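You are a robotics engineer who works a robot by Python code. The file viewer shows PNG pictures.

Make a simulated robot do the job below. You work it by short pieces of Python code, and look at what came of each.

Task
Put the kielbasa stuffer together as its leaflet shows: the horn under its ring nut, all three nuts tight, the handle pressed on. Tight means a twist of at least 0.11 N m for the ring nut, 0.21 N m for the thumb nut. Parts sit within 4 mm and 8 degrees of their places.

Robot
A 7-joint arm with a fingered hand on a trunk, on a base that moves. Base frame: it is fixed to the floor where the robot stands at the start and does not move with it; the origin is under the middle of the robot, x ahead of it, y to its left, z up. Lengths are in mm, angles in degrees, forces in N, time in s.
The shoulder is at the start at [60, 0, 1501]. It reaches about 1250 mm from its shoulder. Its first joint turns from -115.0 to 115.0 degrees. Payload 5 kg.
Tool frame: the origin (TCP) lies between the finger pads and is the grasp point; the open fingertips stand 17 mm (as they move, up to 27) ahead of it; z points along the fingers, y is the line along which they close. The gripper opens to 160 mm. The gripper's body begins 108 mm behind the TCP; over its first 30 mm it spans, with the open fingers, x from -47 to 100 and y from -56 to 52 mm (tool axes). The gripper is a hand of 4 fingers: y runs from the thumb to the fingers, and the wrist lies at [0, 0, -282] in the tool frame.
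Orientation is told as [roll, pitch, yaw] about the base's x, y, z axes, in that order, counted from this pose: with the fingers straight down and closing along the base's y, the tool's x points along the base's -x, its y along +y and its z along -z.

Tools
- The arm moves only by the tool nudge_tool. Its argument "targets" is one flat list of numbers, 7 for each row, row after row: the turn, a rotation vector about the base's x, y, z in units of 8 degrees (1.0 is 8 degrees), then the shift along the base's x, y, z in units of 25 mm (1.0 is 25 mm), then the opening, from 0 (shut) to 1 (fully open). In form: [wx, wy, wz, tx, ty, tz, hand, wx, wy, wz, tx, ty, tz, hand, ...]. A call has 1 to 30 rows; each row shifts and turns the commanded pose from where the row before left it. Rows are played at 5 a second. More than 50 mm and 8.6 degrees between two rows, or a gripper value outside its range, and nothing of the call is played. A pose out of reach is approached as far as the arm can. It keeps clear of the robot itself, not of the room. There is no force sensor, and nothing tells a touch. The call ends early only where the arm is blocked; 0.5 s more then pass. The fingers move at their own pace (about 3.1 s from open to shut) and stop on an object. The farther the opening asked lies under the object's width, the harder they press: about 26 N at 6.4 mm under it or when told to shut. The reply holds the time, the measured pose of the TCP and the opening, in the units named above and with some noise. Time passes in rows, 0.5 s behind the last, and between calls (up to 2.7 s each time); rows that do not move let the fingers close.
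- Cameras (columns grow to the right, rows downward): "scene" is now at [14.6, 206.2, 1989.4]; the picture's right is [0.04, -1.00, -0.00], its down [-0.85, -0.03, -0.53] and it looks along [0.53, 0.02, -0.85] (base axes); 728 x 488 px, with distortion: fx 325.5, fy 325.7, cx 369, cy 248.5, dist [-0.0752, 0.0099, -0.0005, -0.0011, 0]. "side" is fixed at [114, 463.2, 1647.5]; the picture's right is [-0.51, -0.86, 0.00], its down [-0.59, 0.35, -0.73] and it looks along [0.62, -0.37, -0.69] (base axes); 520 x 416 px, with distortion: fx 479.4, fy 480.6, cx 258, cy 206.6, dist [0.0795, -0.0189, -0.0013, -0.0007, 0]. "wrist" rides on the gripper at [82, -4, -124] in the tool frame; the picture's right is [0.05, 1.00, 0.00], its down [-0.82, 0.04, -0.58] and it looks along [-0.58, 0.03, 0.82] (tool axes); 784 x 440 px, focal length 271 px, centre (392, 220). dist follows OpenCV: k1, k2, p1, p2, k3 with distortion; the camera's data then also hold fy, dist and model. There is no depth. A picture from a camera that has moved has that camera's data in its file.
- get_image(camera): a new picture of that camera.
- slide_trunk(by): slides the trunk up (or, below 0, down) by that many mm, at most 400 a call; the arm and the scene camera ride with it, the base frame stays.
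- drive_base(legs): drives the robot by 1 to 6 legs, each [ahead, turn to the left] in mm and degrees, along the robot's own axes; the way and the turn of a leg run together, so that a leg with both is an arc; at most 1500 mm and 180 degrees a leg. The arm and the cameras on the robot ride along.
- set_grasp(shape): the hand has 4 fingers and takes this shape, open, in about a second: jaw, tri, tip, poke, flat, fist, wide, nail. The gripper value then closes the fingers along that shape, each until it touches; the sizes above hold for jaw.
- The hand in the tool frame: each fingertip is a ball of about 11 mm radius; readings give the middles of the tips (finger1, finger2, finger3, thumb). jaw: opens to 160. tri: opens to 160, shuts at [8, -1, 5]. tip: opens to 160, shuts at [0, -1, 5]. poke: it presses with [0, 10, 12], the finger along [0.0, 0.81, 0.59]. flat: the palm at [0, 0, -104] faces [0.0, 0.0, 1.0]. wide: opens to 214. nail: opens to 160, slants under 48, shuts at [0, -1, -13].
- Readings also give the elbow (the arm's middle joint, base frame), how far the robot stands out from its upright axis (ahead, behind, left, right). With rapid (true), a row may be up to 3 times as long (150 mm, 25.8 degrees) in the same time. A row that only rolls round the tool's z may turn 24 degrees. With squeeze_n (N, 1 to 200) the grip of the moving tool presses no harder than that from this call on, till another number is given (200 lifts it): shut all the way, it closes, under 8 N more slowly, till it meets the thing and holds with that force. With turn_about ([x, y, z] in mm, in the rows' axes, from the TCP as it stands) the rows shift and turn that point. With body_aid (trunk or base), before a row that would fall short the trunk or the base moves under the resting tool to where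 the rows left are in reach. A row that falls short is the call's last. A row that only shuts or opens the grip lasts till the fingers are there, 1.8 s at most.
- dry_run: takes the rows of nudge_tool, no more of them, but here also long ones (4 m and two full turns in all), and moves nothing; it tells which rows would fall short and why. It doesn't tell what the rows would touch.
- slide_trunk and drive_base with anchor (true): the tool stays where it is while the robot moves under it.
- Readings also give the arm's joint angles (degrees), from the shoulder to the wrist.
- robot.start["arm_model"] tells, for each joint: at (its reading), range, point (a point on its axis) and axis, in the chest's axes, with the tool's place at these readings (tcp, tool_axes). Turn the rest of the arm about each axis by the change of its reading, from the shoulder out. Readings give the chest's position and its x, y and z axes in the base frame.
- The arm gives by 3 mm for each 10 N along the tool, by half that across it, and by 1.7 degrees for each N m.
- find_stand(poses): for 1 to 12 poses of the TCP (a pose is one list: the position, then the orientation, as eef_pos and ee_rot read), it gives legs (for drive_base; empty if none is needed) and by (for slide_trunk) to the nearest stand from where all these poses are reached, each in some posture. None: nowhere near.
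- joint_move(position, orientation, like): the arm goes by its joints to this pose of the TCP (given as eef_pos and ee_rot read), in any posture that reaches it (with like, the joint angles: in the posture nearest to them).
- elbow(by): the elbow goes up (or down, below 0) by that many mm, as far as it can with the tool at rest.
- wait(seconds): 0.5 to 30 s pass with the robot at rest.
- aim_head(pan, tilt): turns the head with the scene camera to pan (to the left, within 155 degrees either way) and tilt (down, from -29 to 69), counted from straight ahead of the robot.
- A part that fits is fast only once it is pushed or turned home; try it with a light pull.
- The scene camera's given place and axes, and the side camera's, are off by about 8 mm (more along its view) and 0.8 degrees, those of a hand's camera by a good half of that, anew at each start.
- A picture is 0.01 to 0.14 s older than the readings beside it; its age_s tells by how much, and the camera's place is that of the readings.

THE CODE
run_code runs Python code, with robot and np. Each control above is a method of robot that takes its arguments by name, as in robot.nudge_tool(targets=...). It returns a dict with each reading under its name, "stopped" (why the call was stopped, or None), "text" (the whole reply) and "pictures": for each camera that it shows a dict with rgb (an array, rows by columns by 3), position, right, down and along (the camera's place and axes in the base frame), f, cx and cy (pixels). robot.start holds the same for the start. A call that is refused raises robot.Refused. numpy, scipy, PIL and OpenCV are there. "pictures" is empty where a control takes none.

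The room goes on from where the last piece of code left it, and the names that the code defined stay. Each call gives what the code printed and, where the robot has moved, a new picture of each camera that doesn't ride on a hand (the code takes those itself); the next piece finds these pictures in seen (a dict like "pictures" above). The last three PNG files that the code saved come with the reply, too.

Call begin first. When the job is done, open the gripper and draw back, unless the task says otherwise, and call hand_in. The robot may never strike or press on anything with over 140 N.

Request:
begin()

```text
The code runs in /workdir/runs/start0.
clock: 0.0
eef_pos: [534.5, -283.9, 1115.6]
ee_rot: [0.0, 0.1, 0.0]
opening: 160.0
shape: jaw
fingertips: [[29.6, 89.5, 7.3], [0.8, 90.7, 7.0], [-29.9, 89.6, 7.1], [0.6, -91.8, 3.6]]
joint angles: [35.9, 44.8, 6.0, 119.0, -14.7, 16.9, -107.6]
elbow: [370.4, -223.5, 1825.7]
trunk travel left (down, up): [-856.0, 134.0]
robot x, y, heading: [0.3, -1.0, 0.2]
stands out: [596.0, 310.0, 350.0, 392.0]
chest position: [0.8, -0.7, 1501.5]
chest axes: [[1.0, 0.0, -0.0001], [0.0, 1.0, 0.0001], [0.0001, -0.0001, 1.0]]
head pan, tilt: [2.4, 57.9]
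at 0 s; pictures: scene, side
```

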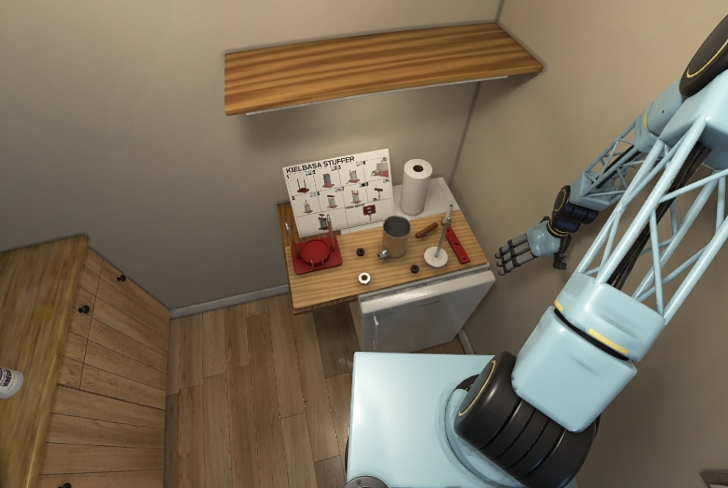

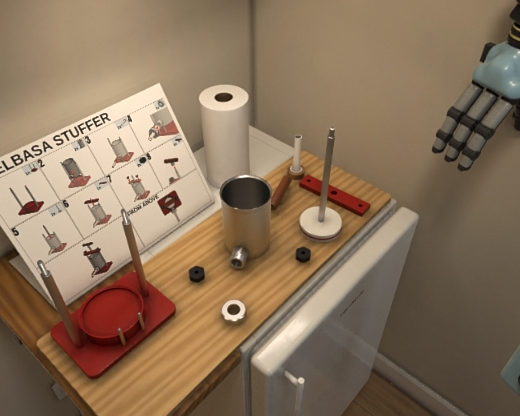

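```python
from PIL import Image
import cv2, json
print({k:v for k,v in robot.start.items() if k not in('pictures',)})
for k,p in robot.start['pictures'].items():
    print(k,{a:b for a,b in p.items() if a!='rgb'})
s=robot.start['pictures']['side']['rgb']
Image.fromarray(s).resize((1560,1248),Image.LANCZOS).save('side.png')
s=robot.start['pictures']['scene']['rgb']
Image.fromarray(s[130:330,260:520]).resize((1560,1200),Image.LANCZOS).save('scene.png')
r=robot.get_image(camera='wrist')
print(r.keys())
w=r['pictures']['wrist']
print({a:b for a,b in w.items() if a!='rgb'})
Image.fromarray(w['rgb']).save('wrist.png')
```

```text
{'stopped': None, 'text': 'clock: 0.0\neef_pos: [534.5, -283.9, 1115.6]\nee_rot: [0.0, 0.1, 0.0]\nopening: 160.0\nshape: jaw\nfingertips: [[29.6, 89.5, 7.3], [0.8, 90.7, 7.0], [-29.9, 89.6, 7.1], [0.6, -91.8, 3.6]]\njoint angles: [35.9, 44.8, 6.0, 119.0, -14.7, 16.9, -107.6]\nelbow: [370.4, -223.5, 1825.7]\ntrunk travel left (down, up): [-856.0, 134.0]\nrobot x, y, heading: [0.3, -1.0, 0.2]\nstands out: [596.0, 310.0, 350.0, 392.0]\nchest position: [0.8, -0.7, 1501.5]\nchest axes: [[1.0, 0.0, -0.0001], [0.0, 1.0, 0.0001], [0.0001, -0.0001, 1.0]]\nhead pan, tilt: [2.4, 57.9]', 'clock': 0.0, 'eef_pos': [534.5, -283.9, 1115.6], 'ee_rot': [0.0, 0.1, 0.0], 'opening': 160.0, 'shape': 'jaw', 'fingertips': [[29.6, 89.5, 7.3], [0.8, 90.7, 7.0], [-29.9, 89.6, 7.1], [0.6, -91.8, 3.6]], 'joint angles': [35.9, 44.8, 6.0, 119.0, -14.7, 16.9, -107.6], 'elbow': [370.4, -223.5, 1825.7], 'trunk travel left (down, up)': [-856.0, 134.0], 'robot x, y, heading': [0.3, -1.0, 0.2], 'stands out': [596.0, 310.0, 350.0, 392.0], 'chest position': [0.8, -0.7, 1501.5], 'chest axes': [[1.0, 0.0, -0.0001], [0.0, 1.0, 0.0001], [0.0001, -0.0001, 1.0]], 'head pan, tilt': [2.4, 57.9],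 'arm_model': {'at': [35.94, 44.79, 5.97, 119.03, -14.66, 16.86, -107.64], 'range': [[-112.0, 112.0], [-18.0, 155.0], [-147.0, 147.0], [2.0, 147.0], [-164.0, 164.0], [-115.0, 115.0], [-172.0, 172.0]], 'point': [[59.9, 0.1, -99.9], [59.9, 0.1, 0.1], [145.3, -61.8, 106.4], [371.9, -220.6, 324.1], [447.5, -256.1, 195.1], [534.1, -283.7, -104.8], [534.1, -283.7, -174.8]], 'axis': [[0.0001, -0.0001, -1.0], [0.5869, 0.8096, 0.0], [0.5704, -0.4135, 0.7097], [0.524, 0.8486, 0.0733], [0.2763, -0.088, -0.957], [0.3031, 0.953, -0.0001], [0.0, -0.0001, -1.0]], 'slides': [False, False, False, False, False, False, False], 'tcp': [534.1, -283.7, -386.5], 'tool_axes': [[-1.0, 0.0001, 0.0], [0.0001, 1.0, -0.0001], [0.0, -0.0001, -1.0]]}}
scene {'position': array([  14.6,  206.2, 1989.4]), 'right': array([ 4.130e-02, -9.991e-01, -1.000e-04]), 'down': array([-0.8463, -0.0349, -0.5315]), 'along': array([ 0.5311,  0.022 , -0.8471]), 'f': 325.5, 'cx': 369.0, 'cy': 248.5, 'fy': 325.7, 'dist': array([-0.0752,  0.0099, -0.0005, -0.0011,  0.    ]), 'model': 'radial', 'age_s': 0.085}
wrist {'position': array([ 452.7, -288.4, 1237.9]), 'right': array([-5.210e-02,  9.987e-01,  8.000e-04]), 'down': array([0.8151, 0.0421, 0.5778]), 'along': array([ 0.5769,  0.0308, -0.8162]), 'f': 271.0, 'cx': 392.0, 'cy': 220.0, 'age_s': 0.102}
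side {'position': array([ 114. ,  463.2, 1647.5]), 'right': array([-0.5115, -0.8593,  0.    ]), 'down': array([-0.5908,  0.3517, -0.7262]), 'along': array([ 0.624 , -0.3714, -0.6875]), 'f': 479.4, 'cx': 258.0, 'cy': 206.6, 'fy': 480.6, 'dist': array([ 0.0795, -0.0189, -0.0013, -0.0007,  0.    ]), 'model': 'radial', 'age_s': 0.084}
dict_keys(['stopped', 'text', 'taken', 'pictures'])
{'position': array([ 452.7, -288.4, 1237.9]), 'right': array([-5.210e-02,  9.987e-01,  8.000e-04]), 'down': array([0.8151, 0.0421, 0.5778]), 'along': array([ 0.5769,  0.0308, -0.8162]), 'f': 271.0, 'cx': 392.0, 'cy': 220.0, 'age_s': 0.102}
at 0 s; pictures: side.png, scene.png, wrist.png
```

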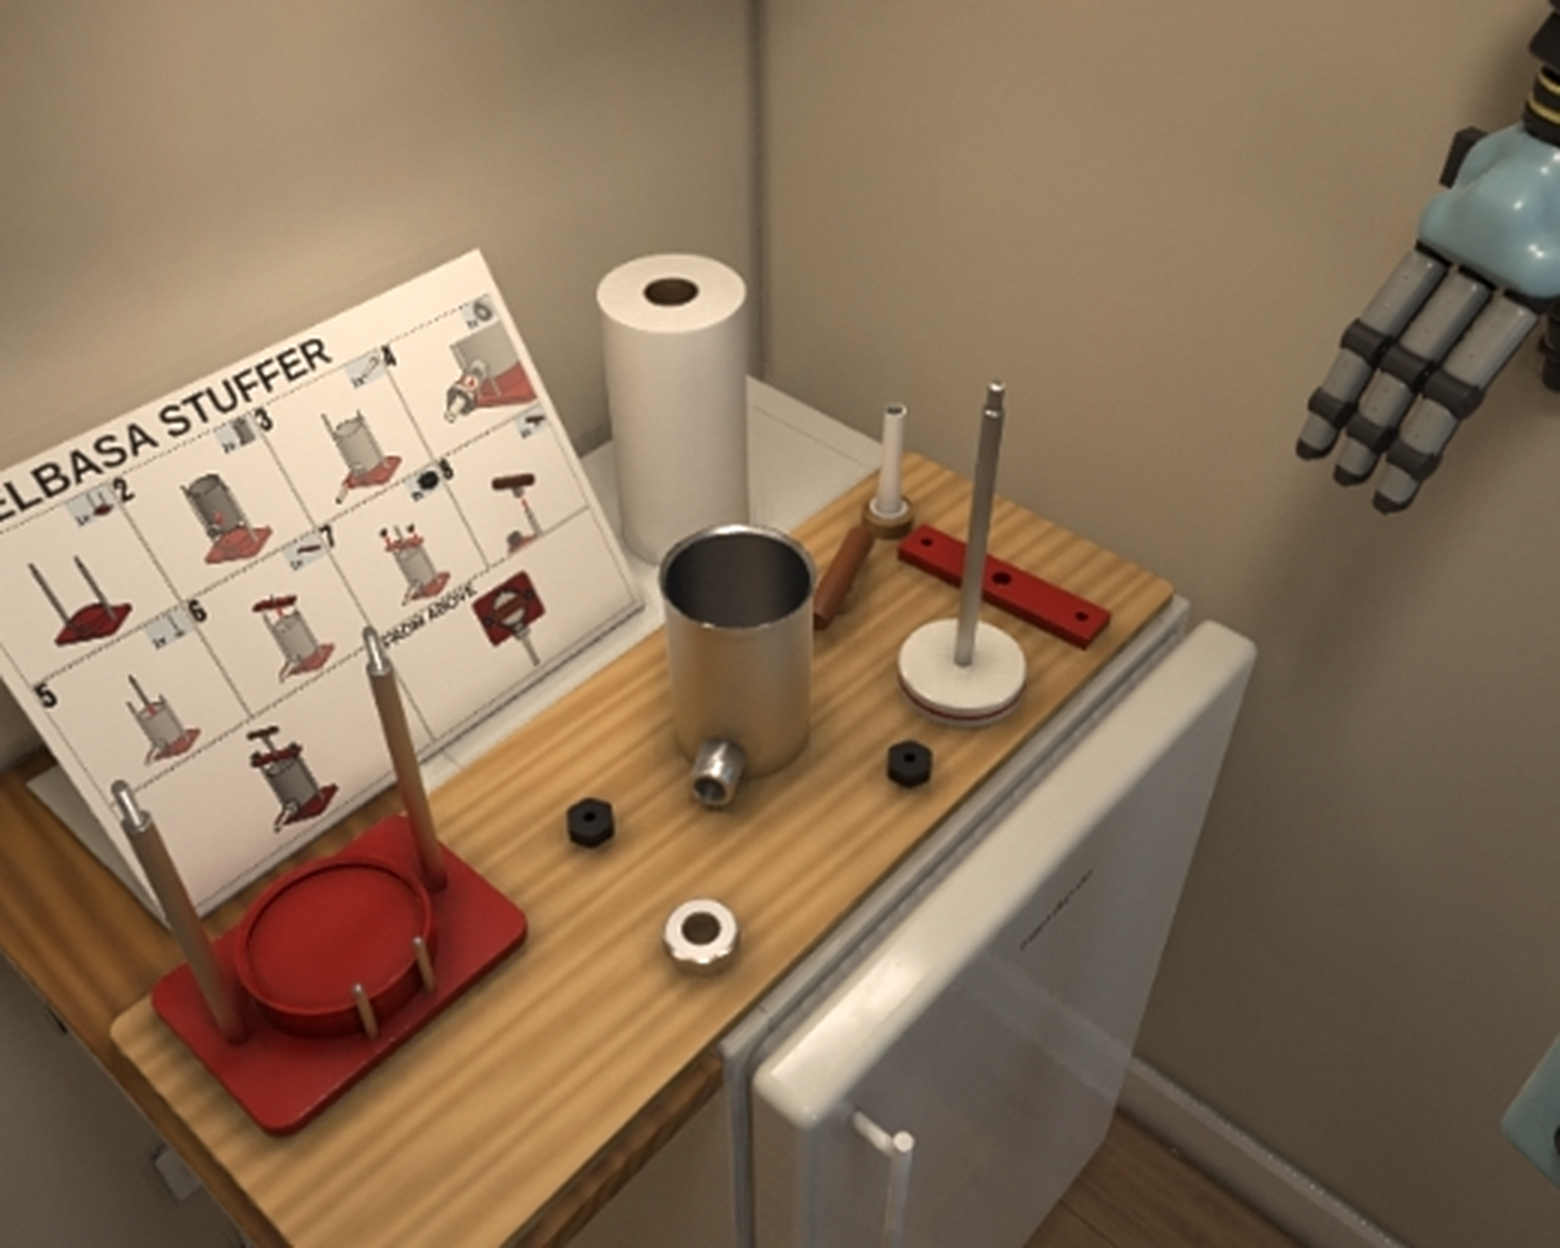

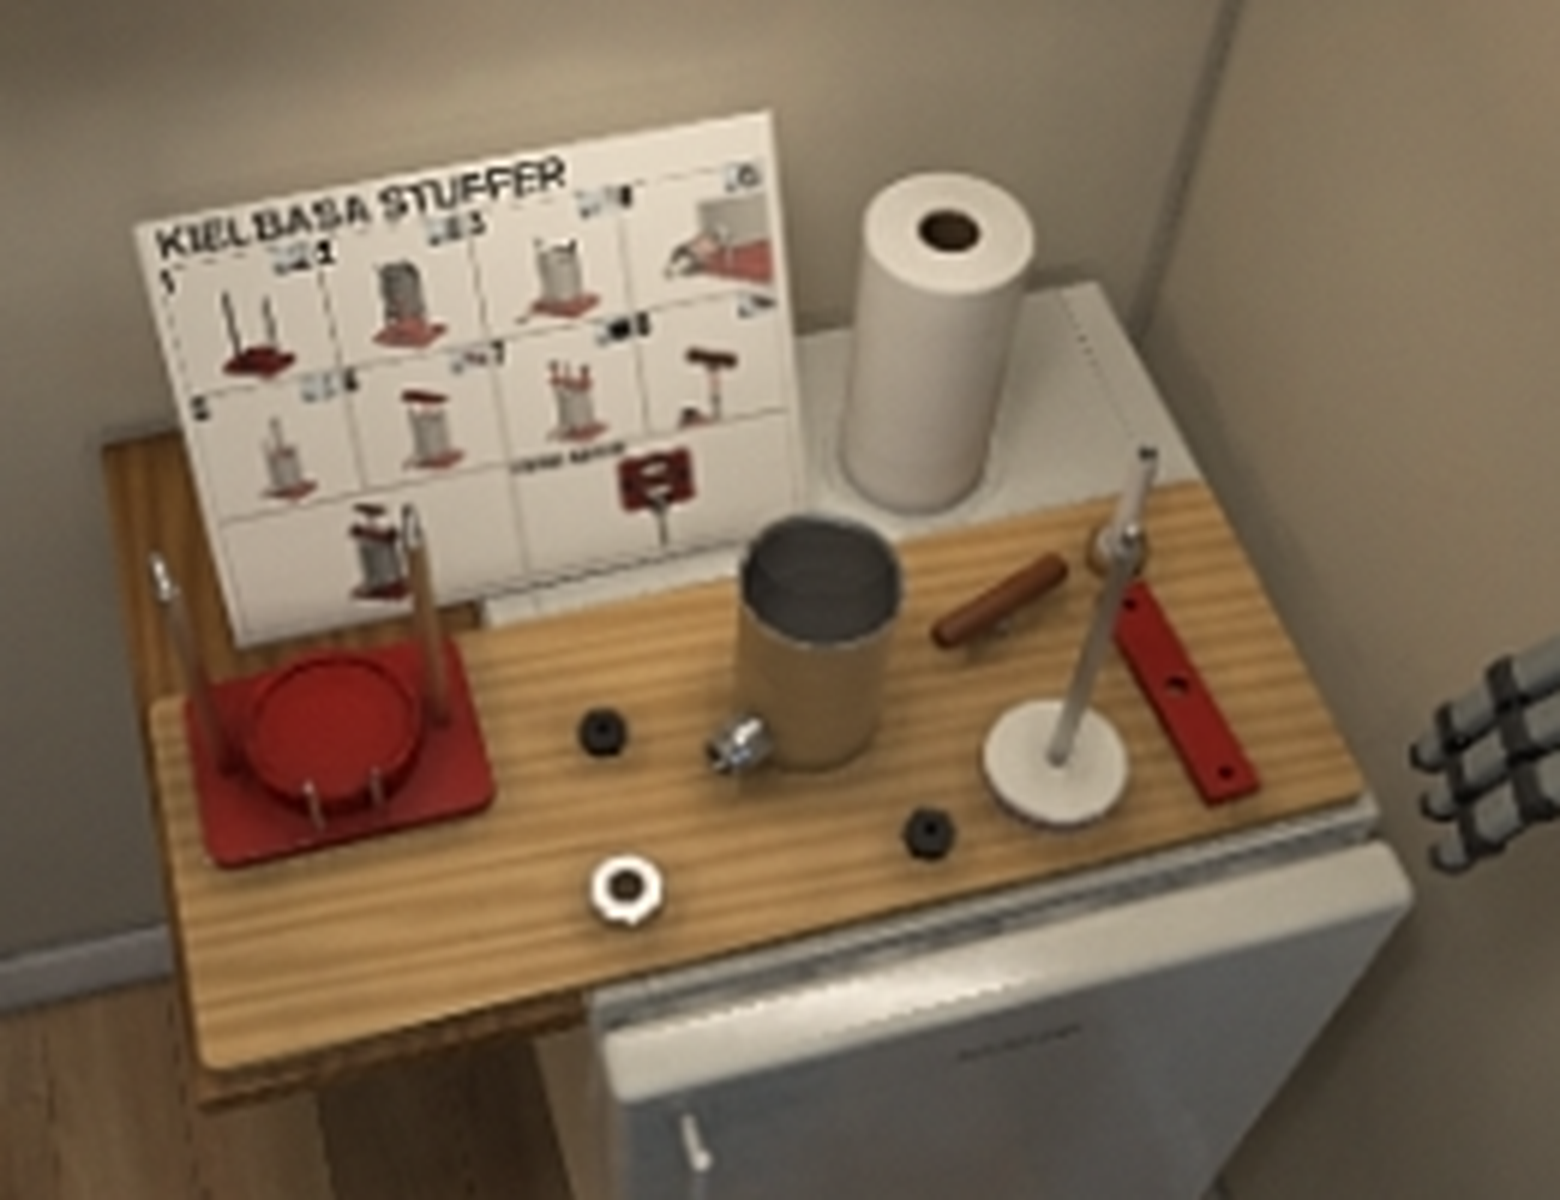

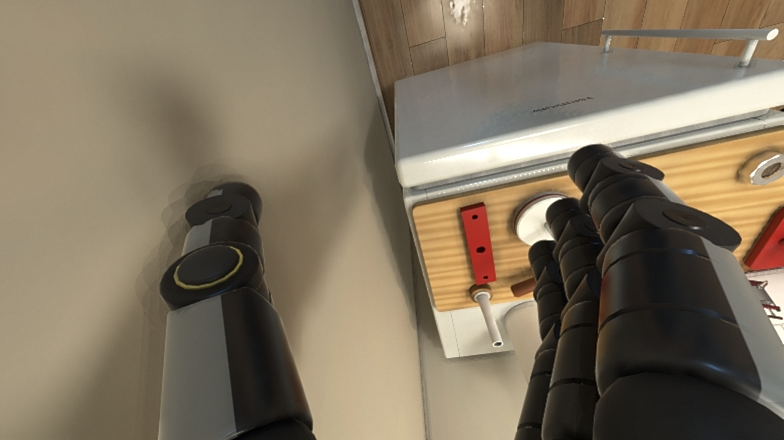

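```python
from scipy.spatial.transform import Rotation as Rot
from scipy.optimize import least_squares
np.set_printoptions(precision=1,suppress=True,linewidth=160)
def KD(c):
    K=np.array([[c['f'],0,c['cx']],[0,c.get('fy',c['f']),c['cy']],[0,0,1.]])
    return K,np.array(c.get('dist',np.zeros(5)),float)
def CR(c):
    M=np.array([c['right'],c['down'],c['along']],float)
    U,S,Vt=np.linalg.svd(M); return U@Vt
def ray(c,uv):
    K,D=KD(c)
    n=cv2.undistortPoints(np.array([[uv]],float),K,D)[0,0]
    d=CR(c).T@np.array([n[0],n[1],1.]); return np.array(c['position'],float),d/np.linalg.norm(d)
def proj(c,P):
    K,D=KD(c); P=np.atleast_2d(np.array(P,float))
    Q=(P-c['position'])@CR(c).T
    uv,_=cv2.projectPoints(Q.reshape(-1,1,3),np.zeros(3),np.zeros(3),K,D)
    return uv.reshape(-1,2)
def tri(*obs):
    A=np.zeros((3,3));b=np.zeros(3);rs=[]
    for c,uv in obs:
        o,d=ray(c,uv);M=np.eye(3)-np.outer(d,d);A+=M;b+=M@o;rs.append((o,M))
    P=np.linalg.solve(A,b)
    return P,[round(float(np.linalg.norm(M@(P-o))),1) for o,M in rs]
def onz(c,uv,z):
    o,d=ray(c,uv);return o+d*(z-o[2])/d[2]
S0=robot.start['pictures']['scene'];D0=robot.start['pictures']['side'];W0=w
sc=lambda x,y:(260+(x+.5)/6-.5,130+(y+.5)/6-.5)
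sd=lambda x,y:((x+.5)/3-.5,(y+.5)/3-.5)
pts={'nut1':((603,724),(590,816)),'nut2':((931,828),(909,758)),'ring':((626,886),(701,928)),
'postL':((157,562),(120,787)),'postR':((408,510),(371,632)),'postLb':((232,770),(233,1036)),'postRb':((438,718),(434,884)),
'pinL':((309,787),(358,988)),'pinR':((376,770),(418,941)),
'cyl':((822,580),(738,576)),'spout':((720,757),(710,788)),'rod':((1130,535),(996,386)),'rodb':((1057,759),(963,660)),
'horn':((1148,455),(895,410)),'barc':((1177,684),(1001,578)),'bar1':((1130,604),(926,542)),'bar2':((1226,772),(1082,616)),
'h1':((940,638),(820,620)),'h2':((1060,566),(862,534)),'towel':((949,230),(671,291)),
'leafTR':((770,112),(478,249)),'leafBL':((240,646),(190,920)),'leafBR':((805,537),(645,607)),'boardFR':((1365,790),(1175,592)),'boardBR':((1200,481),(912,452)),'boardBL':((152,705),(110,1028))}
for k,(a,b) in pts.items():
    print(k,*tri((S0,sc(*a)),(D0,sd(*b))))
```

```text
nut1 [670.4 267.8 929.7] [0.7, 0.7]
nut2 [613.   59.3 916.6] [3.1, 3.1]
ring [556.8 247.9 931.9] [2.9, 2.9]
postL [ 625.2  498.8 1148.3] [1.5, 1.5]
postR [ 671.4  369.5 1141.5] [0.9, 0.9]
postLb [624.  499.1 937.9] [2.8, 2.8]
postRb [664.4 372.  939.3] [0.4, 0.4]
pinL [581.4 435.5 991.6] [0.9, 0.9]
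pinR [599.  398.5 983.5] [0.4, 0.4]
cyl [ 706.6  136.4 1044.5] [1.4, 1.4]
spout [647.7 192.9 933.4] [1.5, 1.5]
rod [ 665.9  -21.7 1153.7] [3.0, 3.0]
rodb [663.1 -21.7 924. ] [3.8, 3.8]
horn [ 843.5  -79.2 1009.1] [2.4, 2.4]
barc [ 732.3 -109.2  909.4] [3.0, 3.0]
bar1 [794.5 -82.7 911.8] [3.0, 3.0]
bar2 [ 665.9 -134.1  910.3] [3.7, 3.7]
h1 [741.3  51.3 937.4] [1.2, 1.2]
h2 [811.7 -33.1 928.9] [3.1, 3.1]
towel [ 941.6   57.6 1103.8] [0.1, 0.1]
leafTR [1006.7  173.8 1138.3] [0.5, 0.5]
leafBL [701.4 500.9 955.6] [1.3, 1.3]
leafBR [846.8 138.5 905.5] [3.3, 3.3]
boardFR [ 669.6 -233.3  885.9] [3.0, 3.0]
boardBR [ 906.3 -145.1  905.7] [0.6, 0.6]
boardBL [664.2 554.9 941.6] [0.5, 0.5]
at 0 s; pictures: none, as the robot has not moved
```

```python
R0=np.diag([-1.,1,-1])
def rpy2R(r): return Rot.from_euler('xyz',r,degrees=True).as_matrix()@R0
def R2rpy(R): return Rot.from_matrix(R@R0).as_euler('xyz',degrees=True)
# floor/wall lines
for uv in [(170,318),(290,293),(470,352),(460,335)]:
    print('floor',uv,onz(S0,uv,0))
a=onz(S0,(170,311),80);b=onz(S0,(288,286),80);print(a,b,np.degrees(np.arctan2(*(a-b)[[0,1]])))
th=np.radians(19);U=np.array([np.cos(th),np.sin(th),0]);V=np.array([-np.sin(th),np.cos(th),0])
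uw=a@U;print('wall u',uw,b@U)
def onpl(c,uv,n,d):
    o,r=ray(c,uv);return o+r*(d-o@n)/(r@n)
for uv in [(225,54),(497,22)]:
    p=onpl(S0,uv,U,uw);print('shelf back',p,p@U,p@V)
zs=p[2]
for uv in [(225,108),(541,66)]:
    p=onz(S0,uv,zs);print('shelf front',p,p@U,p@V)
for k,(a,b) in pts.items():
    p=tri((S0,sc(*a)),(D0,sd(*b)))[0];print(k,np.array([p@U,p@V,p[2]]))
print('tcp',np.array([534.5,-283.9,0])@U,np.array([534.5,-283.9,0])@V)
r=robot.dry_run(targets=[0,0,0,0,0,8,1, 0,0,0,0,16,0,1]);print(r)
```

```text
floor (170, 318) [ 672.1 1534.7    0. ]
floor (290, 293) [889.7 770.4   0. ]
floor (470, 352) [ 543.2 -388.5    0. ]
floor (460, 335) [ 647.9 -337.     0. ]
[ 691.4 1497.8   80. ] [903.  769.1  80. ] -16.195477776724232
wall u 1141.3594909549217 1104.2277227298073
shelf back [ 975.7  672.2 1511.2] 1141.3594909549217 317.92843730344043
shelf back [1272.1 -188.6 1494.6] 1141.3594909549217 -592.426579182323
shelf front [ 732.8  603.9 1494.6] 889.4809325760623 332.43604047235425
shelf front [ 985.6 -266.5 1494.6] 845.1468504638764 -572.8240717689443
nut1 [721.1  35.  929.7]
nut2 [ 598.9 -143.5  916.6]
ring [607.2  53.2 931.9]
postL [ 753.5  268.1 1148.3]
postR [ 755.1  130.8 1141.5]
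postLb [752.5 268.7 937.9]
postRb [749.3 135.5 939.3]
pinL [691.5 222.4 991.6]
pinR [696.1 181.8 983.5]
cyl [ 712.5 -101.1 1044.5]
spout [675.2 -28.5 933.4]
rod [ 622.5 -237.3 1153.7]
rodb [ 619.9 -236.4  924. ]
horn [ 771.8 -349.5 1009.1]
barc [ 656.9 -341.6  909.4]
bar1 [ 724.3 -336.8  911.8]
bar2 [ 586.  -343.6  910.3]
h1 [ 717.6 -192.9  937.4]
h2 [ 756.7 -295.5  928.9]
towel [ 909.  -252.1 1103.8]
leafTR [1008.5 -163.4 1138.3]
leafBL [826.2 245.2 955.6]
leafBR [ 845.8 -144.7  905.5]
boardFR [ 557.1 -438.6  885.9]
boardBR [ 809.7 -432.3  905.7]
boardBL [808.6 308.4 941.6]
tcp 412.9508796074481 -442.4489021699963
{'stopped': None, 'text': 'every row is in reach\nfingertips at the last pose, as now bent (base frame): [[504.0, 206.0, 1308.0], [534.0, 206.0, 1308.0], [564.0, 206.0, 1308.0], [534.0, 24.0, 1311.0]]', 'every row is in reach': '', 'fingertips at the last pose, as now bent (base frame)': [[504.0, 206.0, 1308.0], [534.0, 206.0, 1308.0], [564.0, 206.0, 1308.0], [534.0, 24.0, 1311.0]], 'pictures': {}}
at 0 s; pictures: scene, side
```

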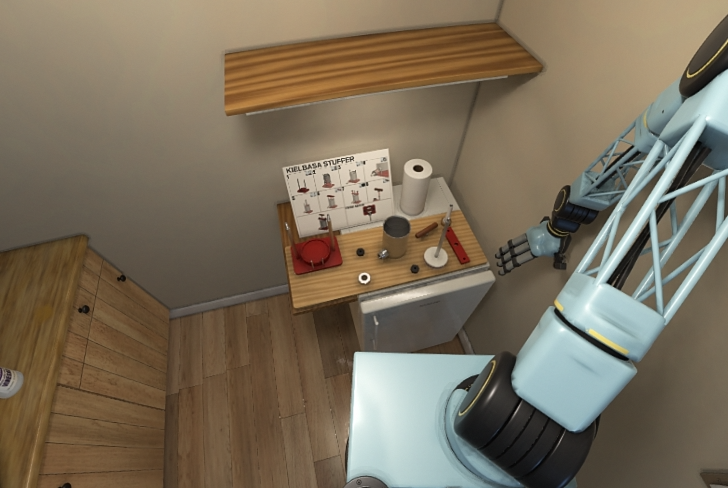

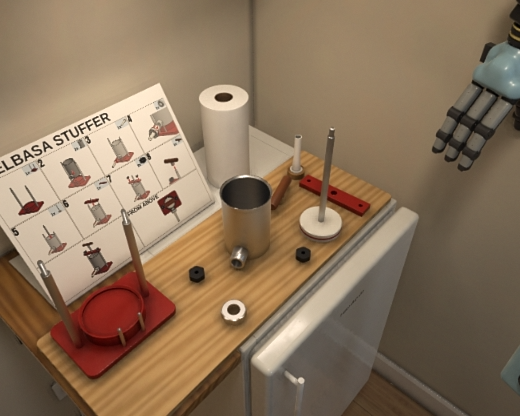

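```python
class St: pass
st=St(); st.p=np.array([534.1,-283.7,1115.0]); st.R=R0.copy(); st.g=1.0; st.last=robot.start
def show(r):
    e=np.array(r['eef_pos'])-st.p
    dr=Rot.from_matrix(rpy2R(r['ee_rot'])@st.R.T).as_rotvec(degrees=True)
    print('t',r.get('clock'),'pos',r['eef_pos'],'rot',r['ee_rot'],'open',r.get('opening'),'err',e,dr,'stop',r['stopped'],'q',r.get('joint angles'))
def rows_to(p0,Ra,p1,Rb,g0,g1,mm=25,deg=6,n=None):
    d=np.array(p1,float)-p0; w=Rot.from_matrix(Rb@Ra.T).as_rotvec(degrees=True)
    if n is None: n=max(1,int(np.ceil(np.linalg.norm(d)/mm-1e-6)),int(np.ceil(np.linalg.norm(w)/deg-1e-6)))
    return [list(w/n/8)+list(d/n/25)+[float(g1)] for i in range(n)]
def play(rows,quiet=False,**kw):
    for i in range(0,len(rows),30):
        ch=rows[i:i+30]
        r=robot.nudge_tool(targets=[float(x) for row in ch for x in row],**kw)
        for row in ch:
            st.R=Rot.from_rotvec(np.array(row[:3])*8,degrees=True).as_matrix()@st.R
            st.p=st.p+np.array(row[3:6])*25; st.g=row[6]
        st.last=r
        if r['stopped']:
            print('STOPPED',r['text']);break
    if not quiet: show(r)
    return r
def go(p=None,R=None,g=None,mm=25,deg=6,n=None,hold=0,quiet=False,**kw):
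    p=st.p if p is None else np.array(p,float); R=st.R if R is None else R; g=st.g if g is None else g
    rows=rows_to(st.p,st.R,p,R,st.g,g,mm,deg,n)+[[0]*6+[g]]*hold
    return play(rows,quiet,**kw)
def dry(*poses):
    p,R=st.p,st.R;rows=[]
    for (p1,R1) in poses:
        rows+=rows_to(p,R,p1,R1,st.g,st.g,4000,170);p,R=np.array(p1,float),R1
    r=robot.dry_run(targets=[float(x) for row in rows for x in row]);print(r['text']);return r
pics={}
def snap(cam='wrist',name=None,scale=2,crop=None,save=True):
    c=robot.get_image(camera=cam)['pictures'][cam]
    c['tcp']=np.array(st.last['eef_pos']);c['R']=rpy2R(st.last['ee_rot'])
    name=name or cam
    pics[name]=c
    if save: sv(c,name,scale,crop)
    return c
def sv(c,name,scale=2,crop=None):
    im=c['rgb'] if isinstance(c,dict) else c
    if crop: im=im[crop[1]:crop[3],crop[0]:crop[2]]
    Image.fromarray(np.ascontiguousarray(im)).resize((int(im.shape[1]*scale),int(im.shape[0]*scale)),Image.BICUBIC).save(name+'.png')
def B(u,v,z): return U*u+V*v+np.array([0,0,z])
def uvz(p): return np.array([p@U,p@V,p[2]])
go(st.p+[0,0,150],mm=30)
go(B(560,-50,1265),rpy2R([0,0,19]),mm=35)
c=snap(name='w1');print({a:b for a,b in c.items() if a!='rgb'})
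print(st.last['text'])
```

```text
STOPPED clock: 2.1
eef_pos: [533.3, -278.3, 1185.5]
ee_rot: [0.0, 0.1, 0.0]
opening: 159.9
shape: jaw
fingertips: [[29.8, 90.3, 6.6], [0.0, 90.2, 5.9], [-30.2, 90.0, 6.1], [0.6, -91.8, 3.6]]
joint angles: [38.1, 37.1, 9.1, 120.7, -14.0, 23.2, -107.9]
elbow: [327.3, -199.6, 1875.6]
joints allow a turn about the tool's z of: [350.0, -110.0]
trunk travel left (down, up): [-857.0, 133.0]
robot x, y, heading: [0.4, -1.0, 0.2]
stands out: [597.0, 310.0, 350.0, 387.0]
chest position: [0.3, -0.4, 1501.7]
chest axes: [[1.0, 0.0, 0.0003], [0.0, 1.0, -0.0001], [-0.0003, 0.0001, 1.0]]
head pan, tilt: [2.4, 57.9]
stopped in row 5: the arm was blocked; the commanded pose is now the measured one
t 2.1 pos [533.3, -278.3, 1185.5] rot [0.0, 0.1, 0.0] open 159.9 err [ -0.8   5.4 -79.5] [0.  0.1 0. ] stop stopped in row 5: the arm was blocked; the commanded pose is now the measured one q [38.1, 37.1, 9.1, 120.7, -14.0, 23.2, -107.9]
t 5.7 pos [544.8, 141.8, 1186.8] rot [0.0, -0.1, 19.0] open 159.9 err [ -1.    6.8 -78.2] [ 0.  -0.1  0. ] stop None q [-9.0, 34.4, 8.3, 127.2, -14.1, 19.1, -79.9]
{'position': array([ 467.6,  109.7, 1309.6]), 'right': array([-0.4,  0.9,  0. ]), 'down': array([0.8, 0.3, 0.6]), 'along': array([ 0.5,  0.2, -0.8]), 'f': 271.0, 'cx': 392.0, 'cy': 220.0, 'age_s': 0.095, 'tcp': array([ 544.8,  141.8, 1186.8]), 'R': array([[-0.9, -0.3,  0. ],
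       [-0.3,  0.9,  0. ],
       [-0. ,  0. , -1. ]])}
clock: 5.7
eef_pos: [544.8, 141.8, 1186.8]
ee_rot: [0.0, -0.1, 19.0]
opening: 159.9
shape: jaw
fingertips: [[29.8, 90.3, 6.6], [0.0, 90.2, 5.9], [-30.2, 90.0, 6.1], [0.6, -91.8, 3.6]]
joint angles: [-9.0, 34.4, 8.3, 127.2, -14.1, 19.1, -79.9]
elbow: [374.8, 56.2, 1889.8]
joints allow a turn about the tool's z of: [330.0, -140.0]
trunk travel left (down, up): [-857.0, 133.0]
robot x, y, heading: [0.3, -1.0, 0.2]
stands out: [610.0, 310.0, 350.0, 350.0]
chest position: [0.3, 1.2, 1501.4]
chest axes: [[1.0, 0.0001, 0.0], [-0.0001, 1.0, -0.0004], [0.0, 0.0004, 1.0]]
head pan, tilt: [2.4, 57.9]
at 6 s; pictures: scene, side, w1.png
```

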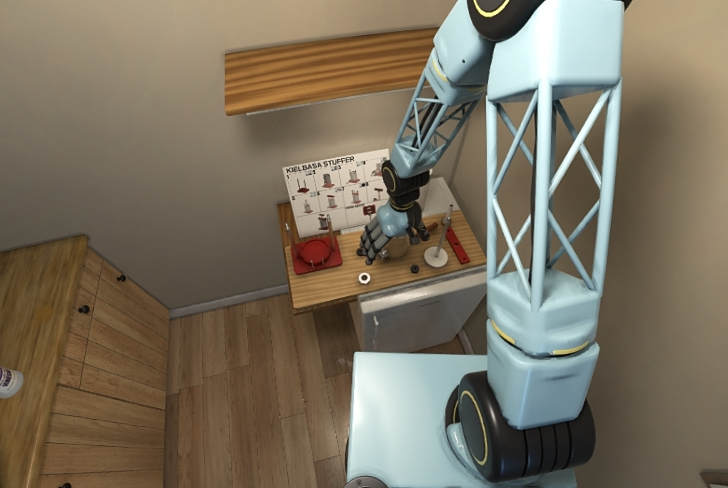

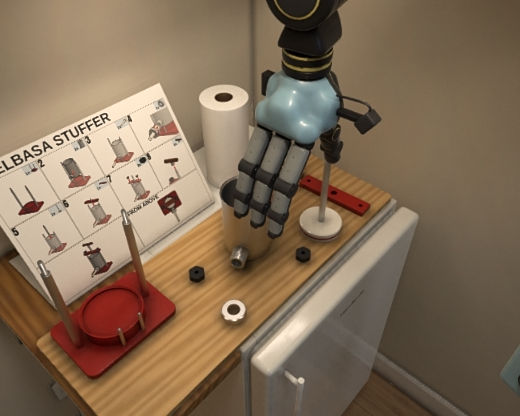

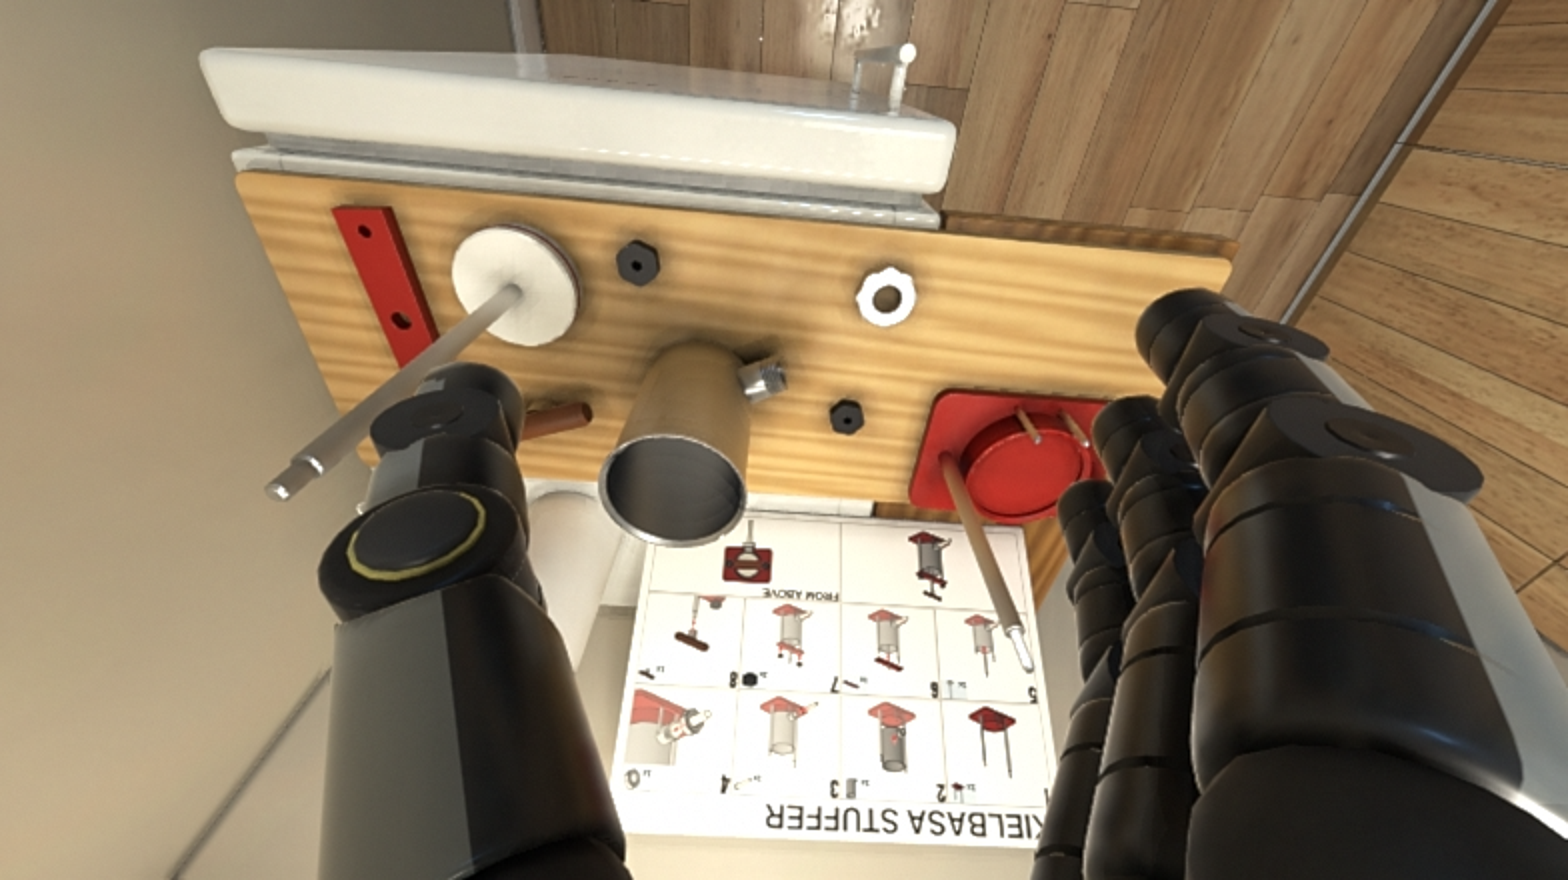

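```python
class Blocked(Exception): pass
def sync(r=None):
    r=r or st.last
    st.p=np.array(r['eef_pos'],float); st.R=rpy2R(r['ee_rot'])
def play(rows,quiet=False,**kw):
    for i in range(0,len(rows),30):
        ch=rows[i:i+30]
        r=robot.nudge_tool(targets=[float(x) for row in ch for x in row],**kw)
        for row in ch:
            st.R=Rot.from_rotvec(np.array(row[:3])*8,degrees=True).as_matrix()@st.R
            st.p=st.p+np.array(row[3:6])*25; st.g=row[6]
        st.last=r
        if r['stopped'] or 'short' in r['text']:
            print('STOPPED',r['text']);sync(r);raise Blocked(r['stopped'])
    if not quiet: show(r)
    return r
st.p=np.array([544.8,141.8,1186.2]); st.R=rpy2R([0,0,19])
ims=[]
for pan,tilt in [(-60,20),(0,5),(90,45),(170-20,45)]:
    r=robot.aim_head(pan=pan,tilt=tilt)
    c=snap('scene',name=f'look{pan}',save=False);ims.append(c['rgb'])
sv(np.vstack([np.hstack(ims[:2]),np.hstack(ims[2:])]),'look',1)
r=robot.aim_head(pan=2.4,tilt=57.9)
```

```text
at 16 s; pictures: scene, side, look.png
```

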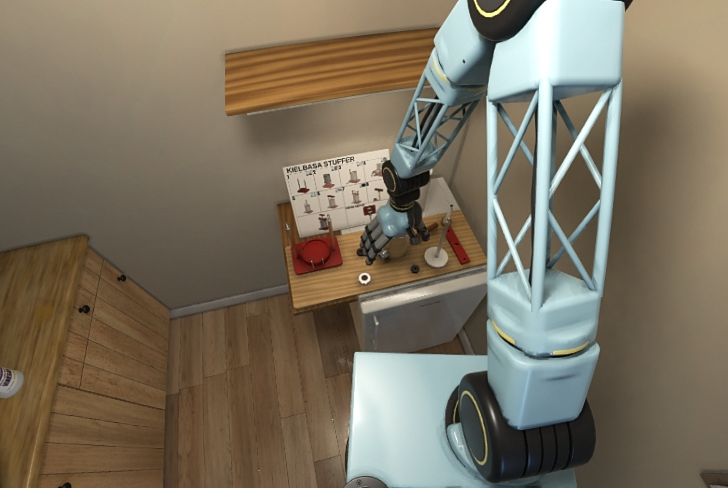

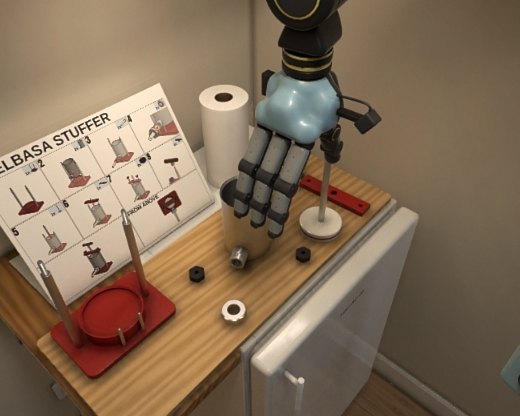

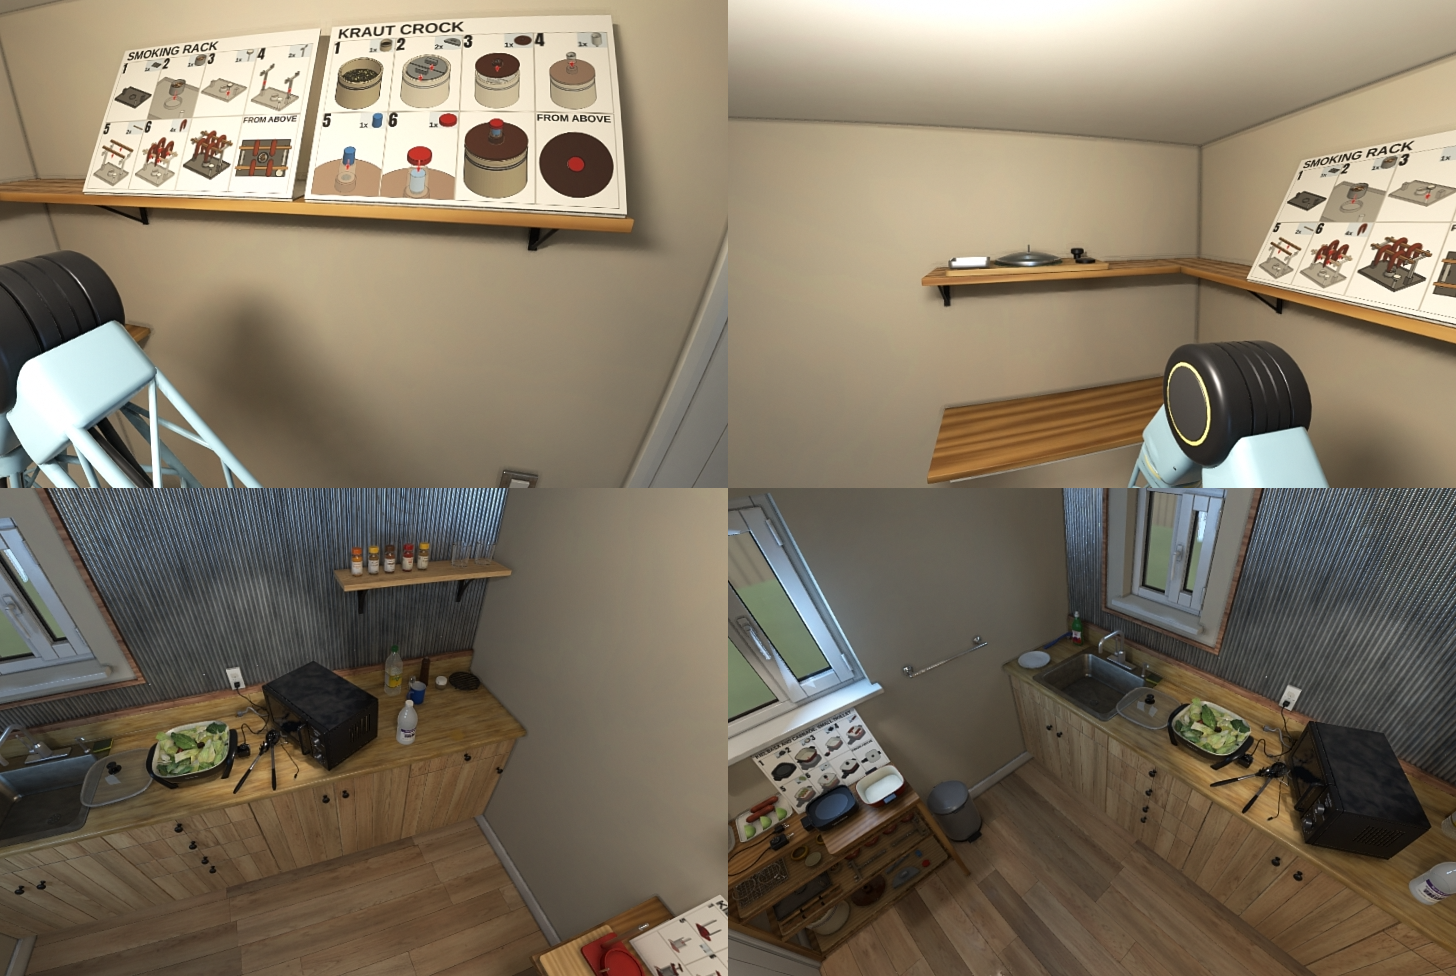

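```python
c=pics['look-60']
for vv in (-580,):
    p=onpl(c,(533,228),V,vv);print(uvz(p))
for uv in [(632,226),(300,205),(50,197)]:
    print([uvz(onpl(c,uv,V,vv)) for vv in (-350,-400,-450)])
r=robot.slide_trunk(by=-200,anchor=True);st.last=r;show(r);print(r['text'])
```

```text
[-183.5 -580.  1863.4]
[array([-241.6, -350. , 1936.6]), array([-270.9, -400. , 1924.2]), array([-300.3, -450. , 1911.9])]
[array([ 227.1, -350. , 1942.8]), array([ 248.6, -400. , 1931.1]), array([ 270. , -450. , 1919.4])]
[array([ 755. , -350. , 1941.8]), array([ 833.7, -400. , 1930. ]), array([ 912.5, -450. , 1918.2])]
t 19.2 pos [545.3, 141.1, 1187.1] rot [0.0, -0.1, 19.0] open 159.9 err [ 0.5 -0.7  0.9] [ 0.  -0.1 -0. ] stop None q [-2.7, 13.9, 15.0, 123.6, -5.1, 42.9, -87.9]
clock: 19.2
eef_pos: [545.3, 141.1, 1187.1]
ee_rot: [0.0, -0.1, 19.0]
opening: 159.9
shape: jaw
fingertips: [[29.8, 90.3, 6.6], [0.0, 90.2, 5.9], [-30.2, 90.0, 6.1], [0.6, -91.8, 3.6]]
joint angles: [-2.7, 13.9, 15.0, 123.6, -5.1, 42.9, -87.9]
elbow: [221.9, 16.9, 1775.3]
trunk travel left (down, up): [-657.0, 333.0]
robot x, y, heading: [0.3, -1.0, 0.2]
stands out: [610.0, 310.0, 350.0, 350.0]
chest position: [-0.5, 0.2, 1302.7]
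chest axes: [[1.0, 0.0, 0.0], [0.0, 1.0, -0.0002], [0.0, 0.0002, 1.0]]
head pan, tilt: [2.4, 57.9]
at 19 s; pictures: scene, side
```

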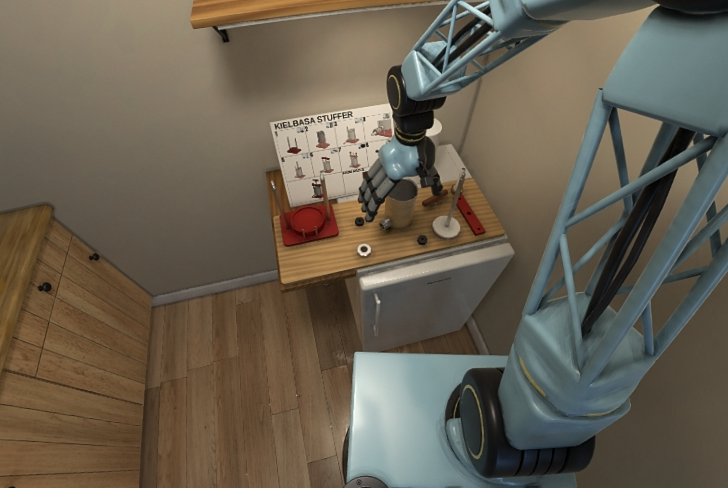

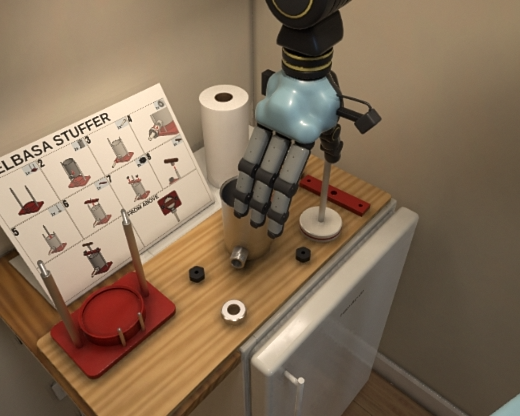

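```python
def Ruv(pitch=0,yaw=0,roll=0):
    # pitch>0 leans fingers toward +U ; roll about tool z
    return Rot.from_euler('z',19+yaw,degrees=True).as_matrix()@Rot.from_euler('y',-pitch,degrees=True).as_matrix()@R0@Rot.from_euler('z',roll,degrees=True).as_matrix()
dry((B(600,0,1200),Ruv(20)),(B(800,0,1190),Ruv(25)))
go(B(600,0,1200),Ruv(20))
snap(name='w2',save=False)
go(B(800,0,1190),Ruv(25))
c=snap(name='w3',save=False)
sv(c['rgb'][::-1,::-1],'w3',2)
```

```text
every row is in reach
fingertips at the last pose, as now bent (base frame): [[704.0, 335.0, 1172.0], [730.0, 344.0, 1185.0], [755.0, 353.0, 1198.0], [788.0, 172.0, 1187.0]]
t 21.2 pos [567.7, 191.0, 1199.7] rot [-0.2, -20.0, 18.9] open 159.9 err [ 0.4 -4.3 -0.3] [-0.2 -0.1 -0.2] stop None q [-7.2, 8.8, 14.9, 131.4, -9.5, 20.4, -79.1]
t 23.5 pos [756.3, 258.7, 1191.4] rot [0.0, -24.7, 18.9] open 159.9 err [-0.1 -1.8  1.4] [-0.1  0.3 -0.1] stop None q [-11.2, 26.7, 11.9, 107.0, -15.8, 22.7, -74.8]
at 24 s; pictures: scene, side, w3.png
```

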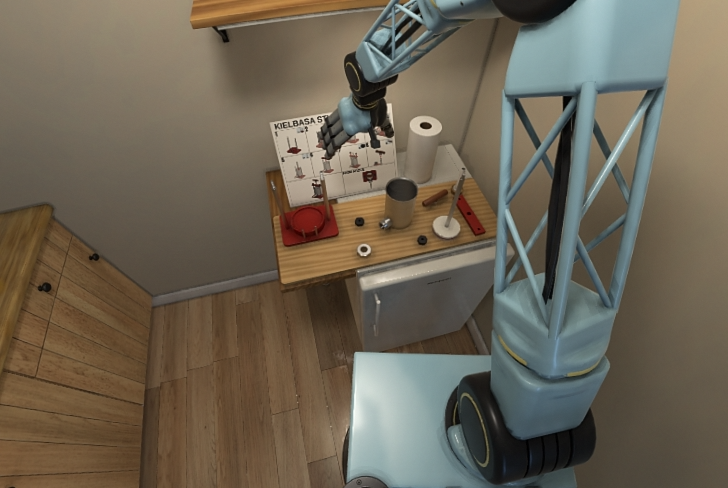

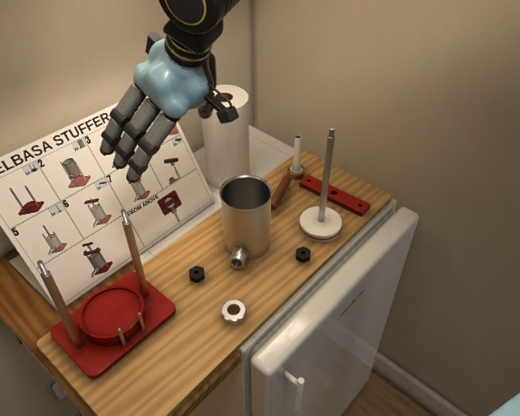

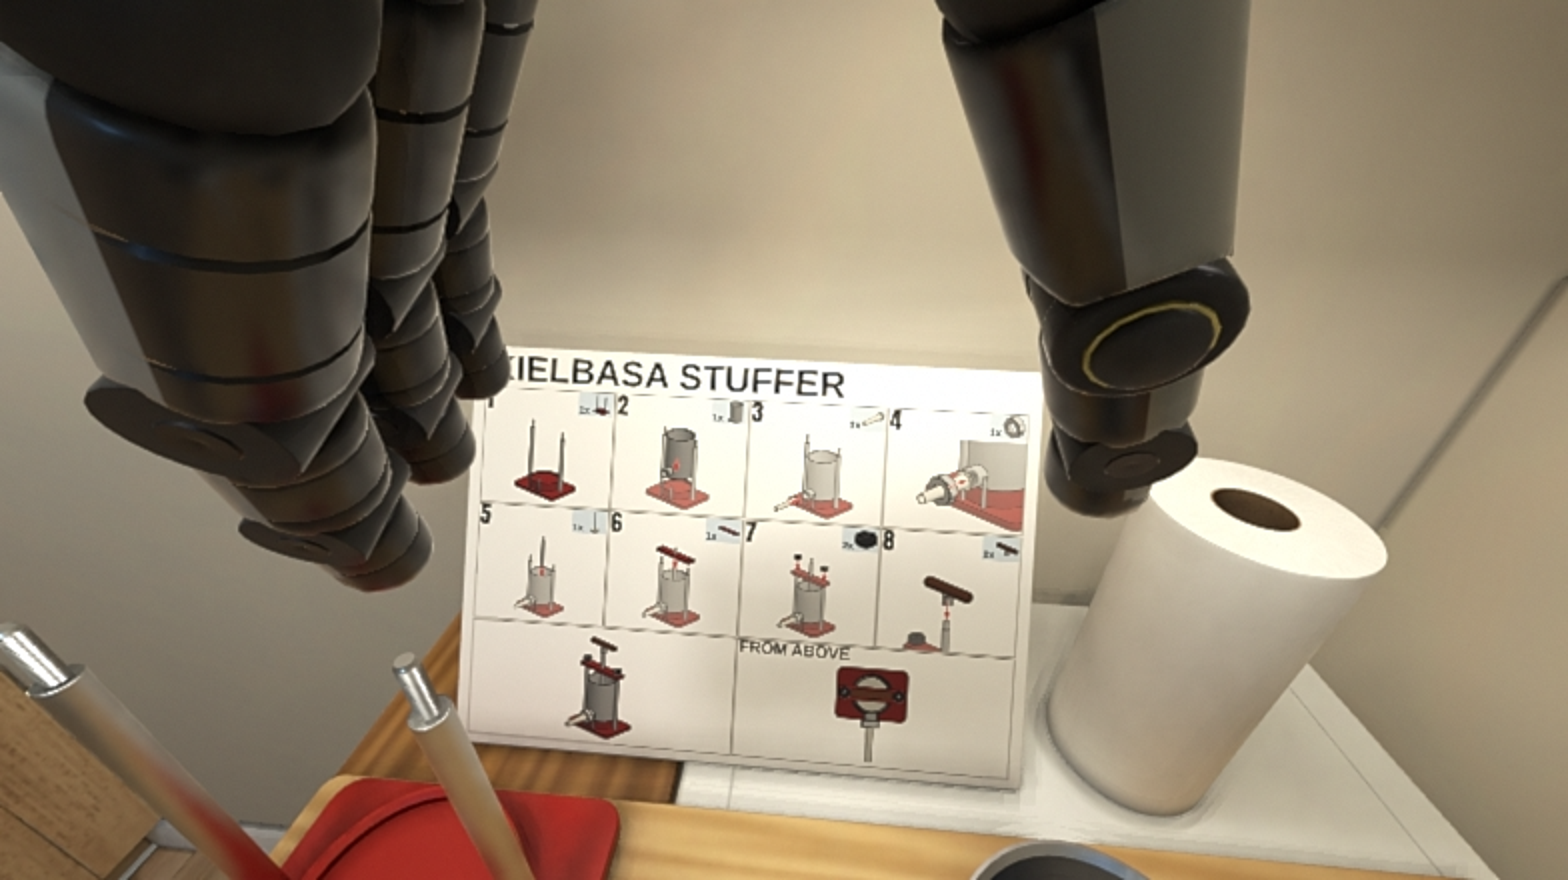

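```python
go(B(870,-15,1115),Ruv(28))
robot.wait(seconds=0.5)
c=snap(name='w4',save=False)
im=c['rgb'][::-1,::-1]
sv(im,'w4',4,crop=(180,120,580,420))
```

```text
t 25.0 pos [827.1, 267.0, 1115.2] rot [-0.3, -28.0, 18.9] open 159.9 err [-0.4 -2.1  0.2] [-0.3 -0.1 -0.2] stop None q [-13.3, 37.6, 8.1, 100.0, -19.1, 15.4, -73.1]
at 25 s; pictures: scene, side, w4.png
```

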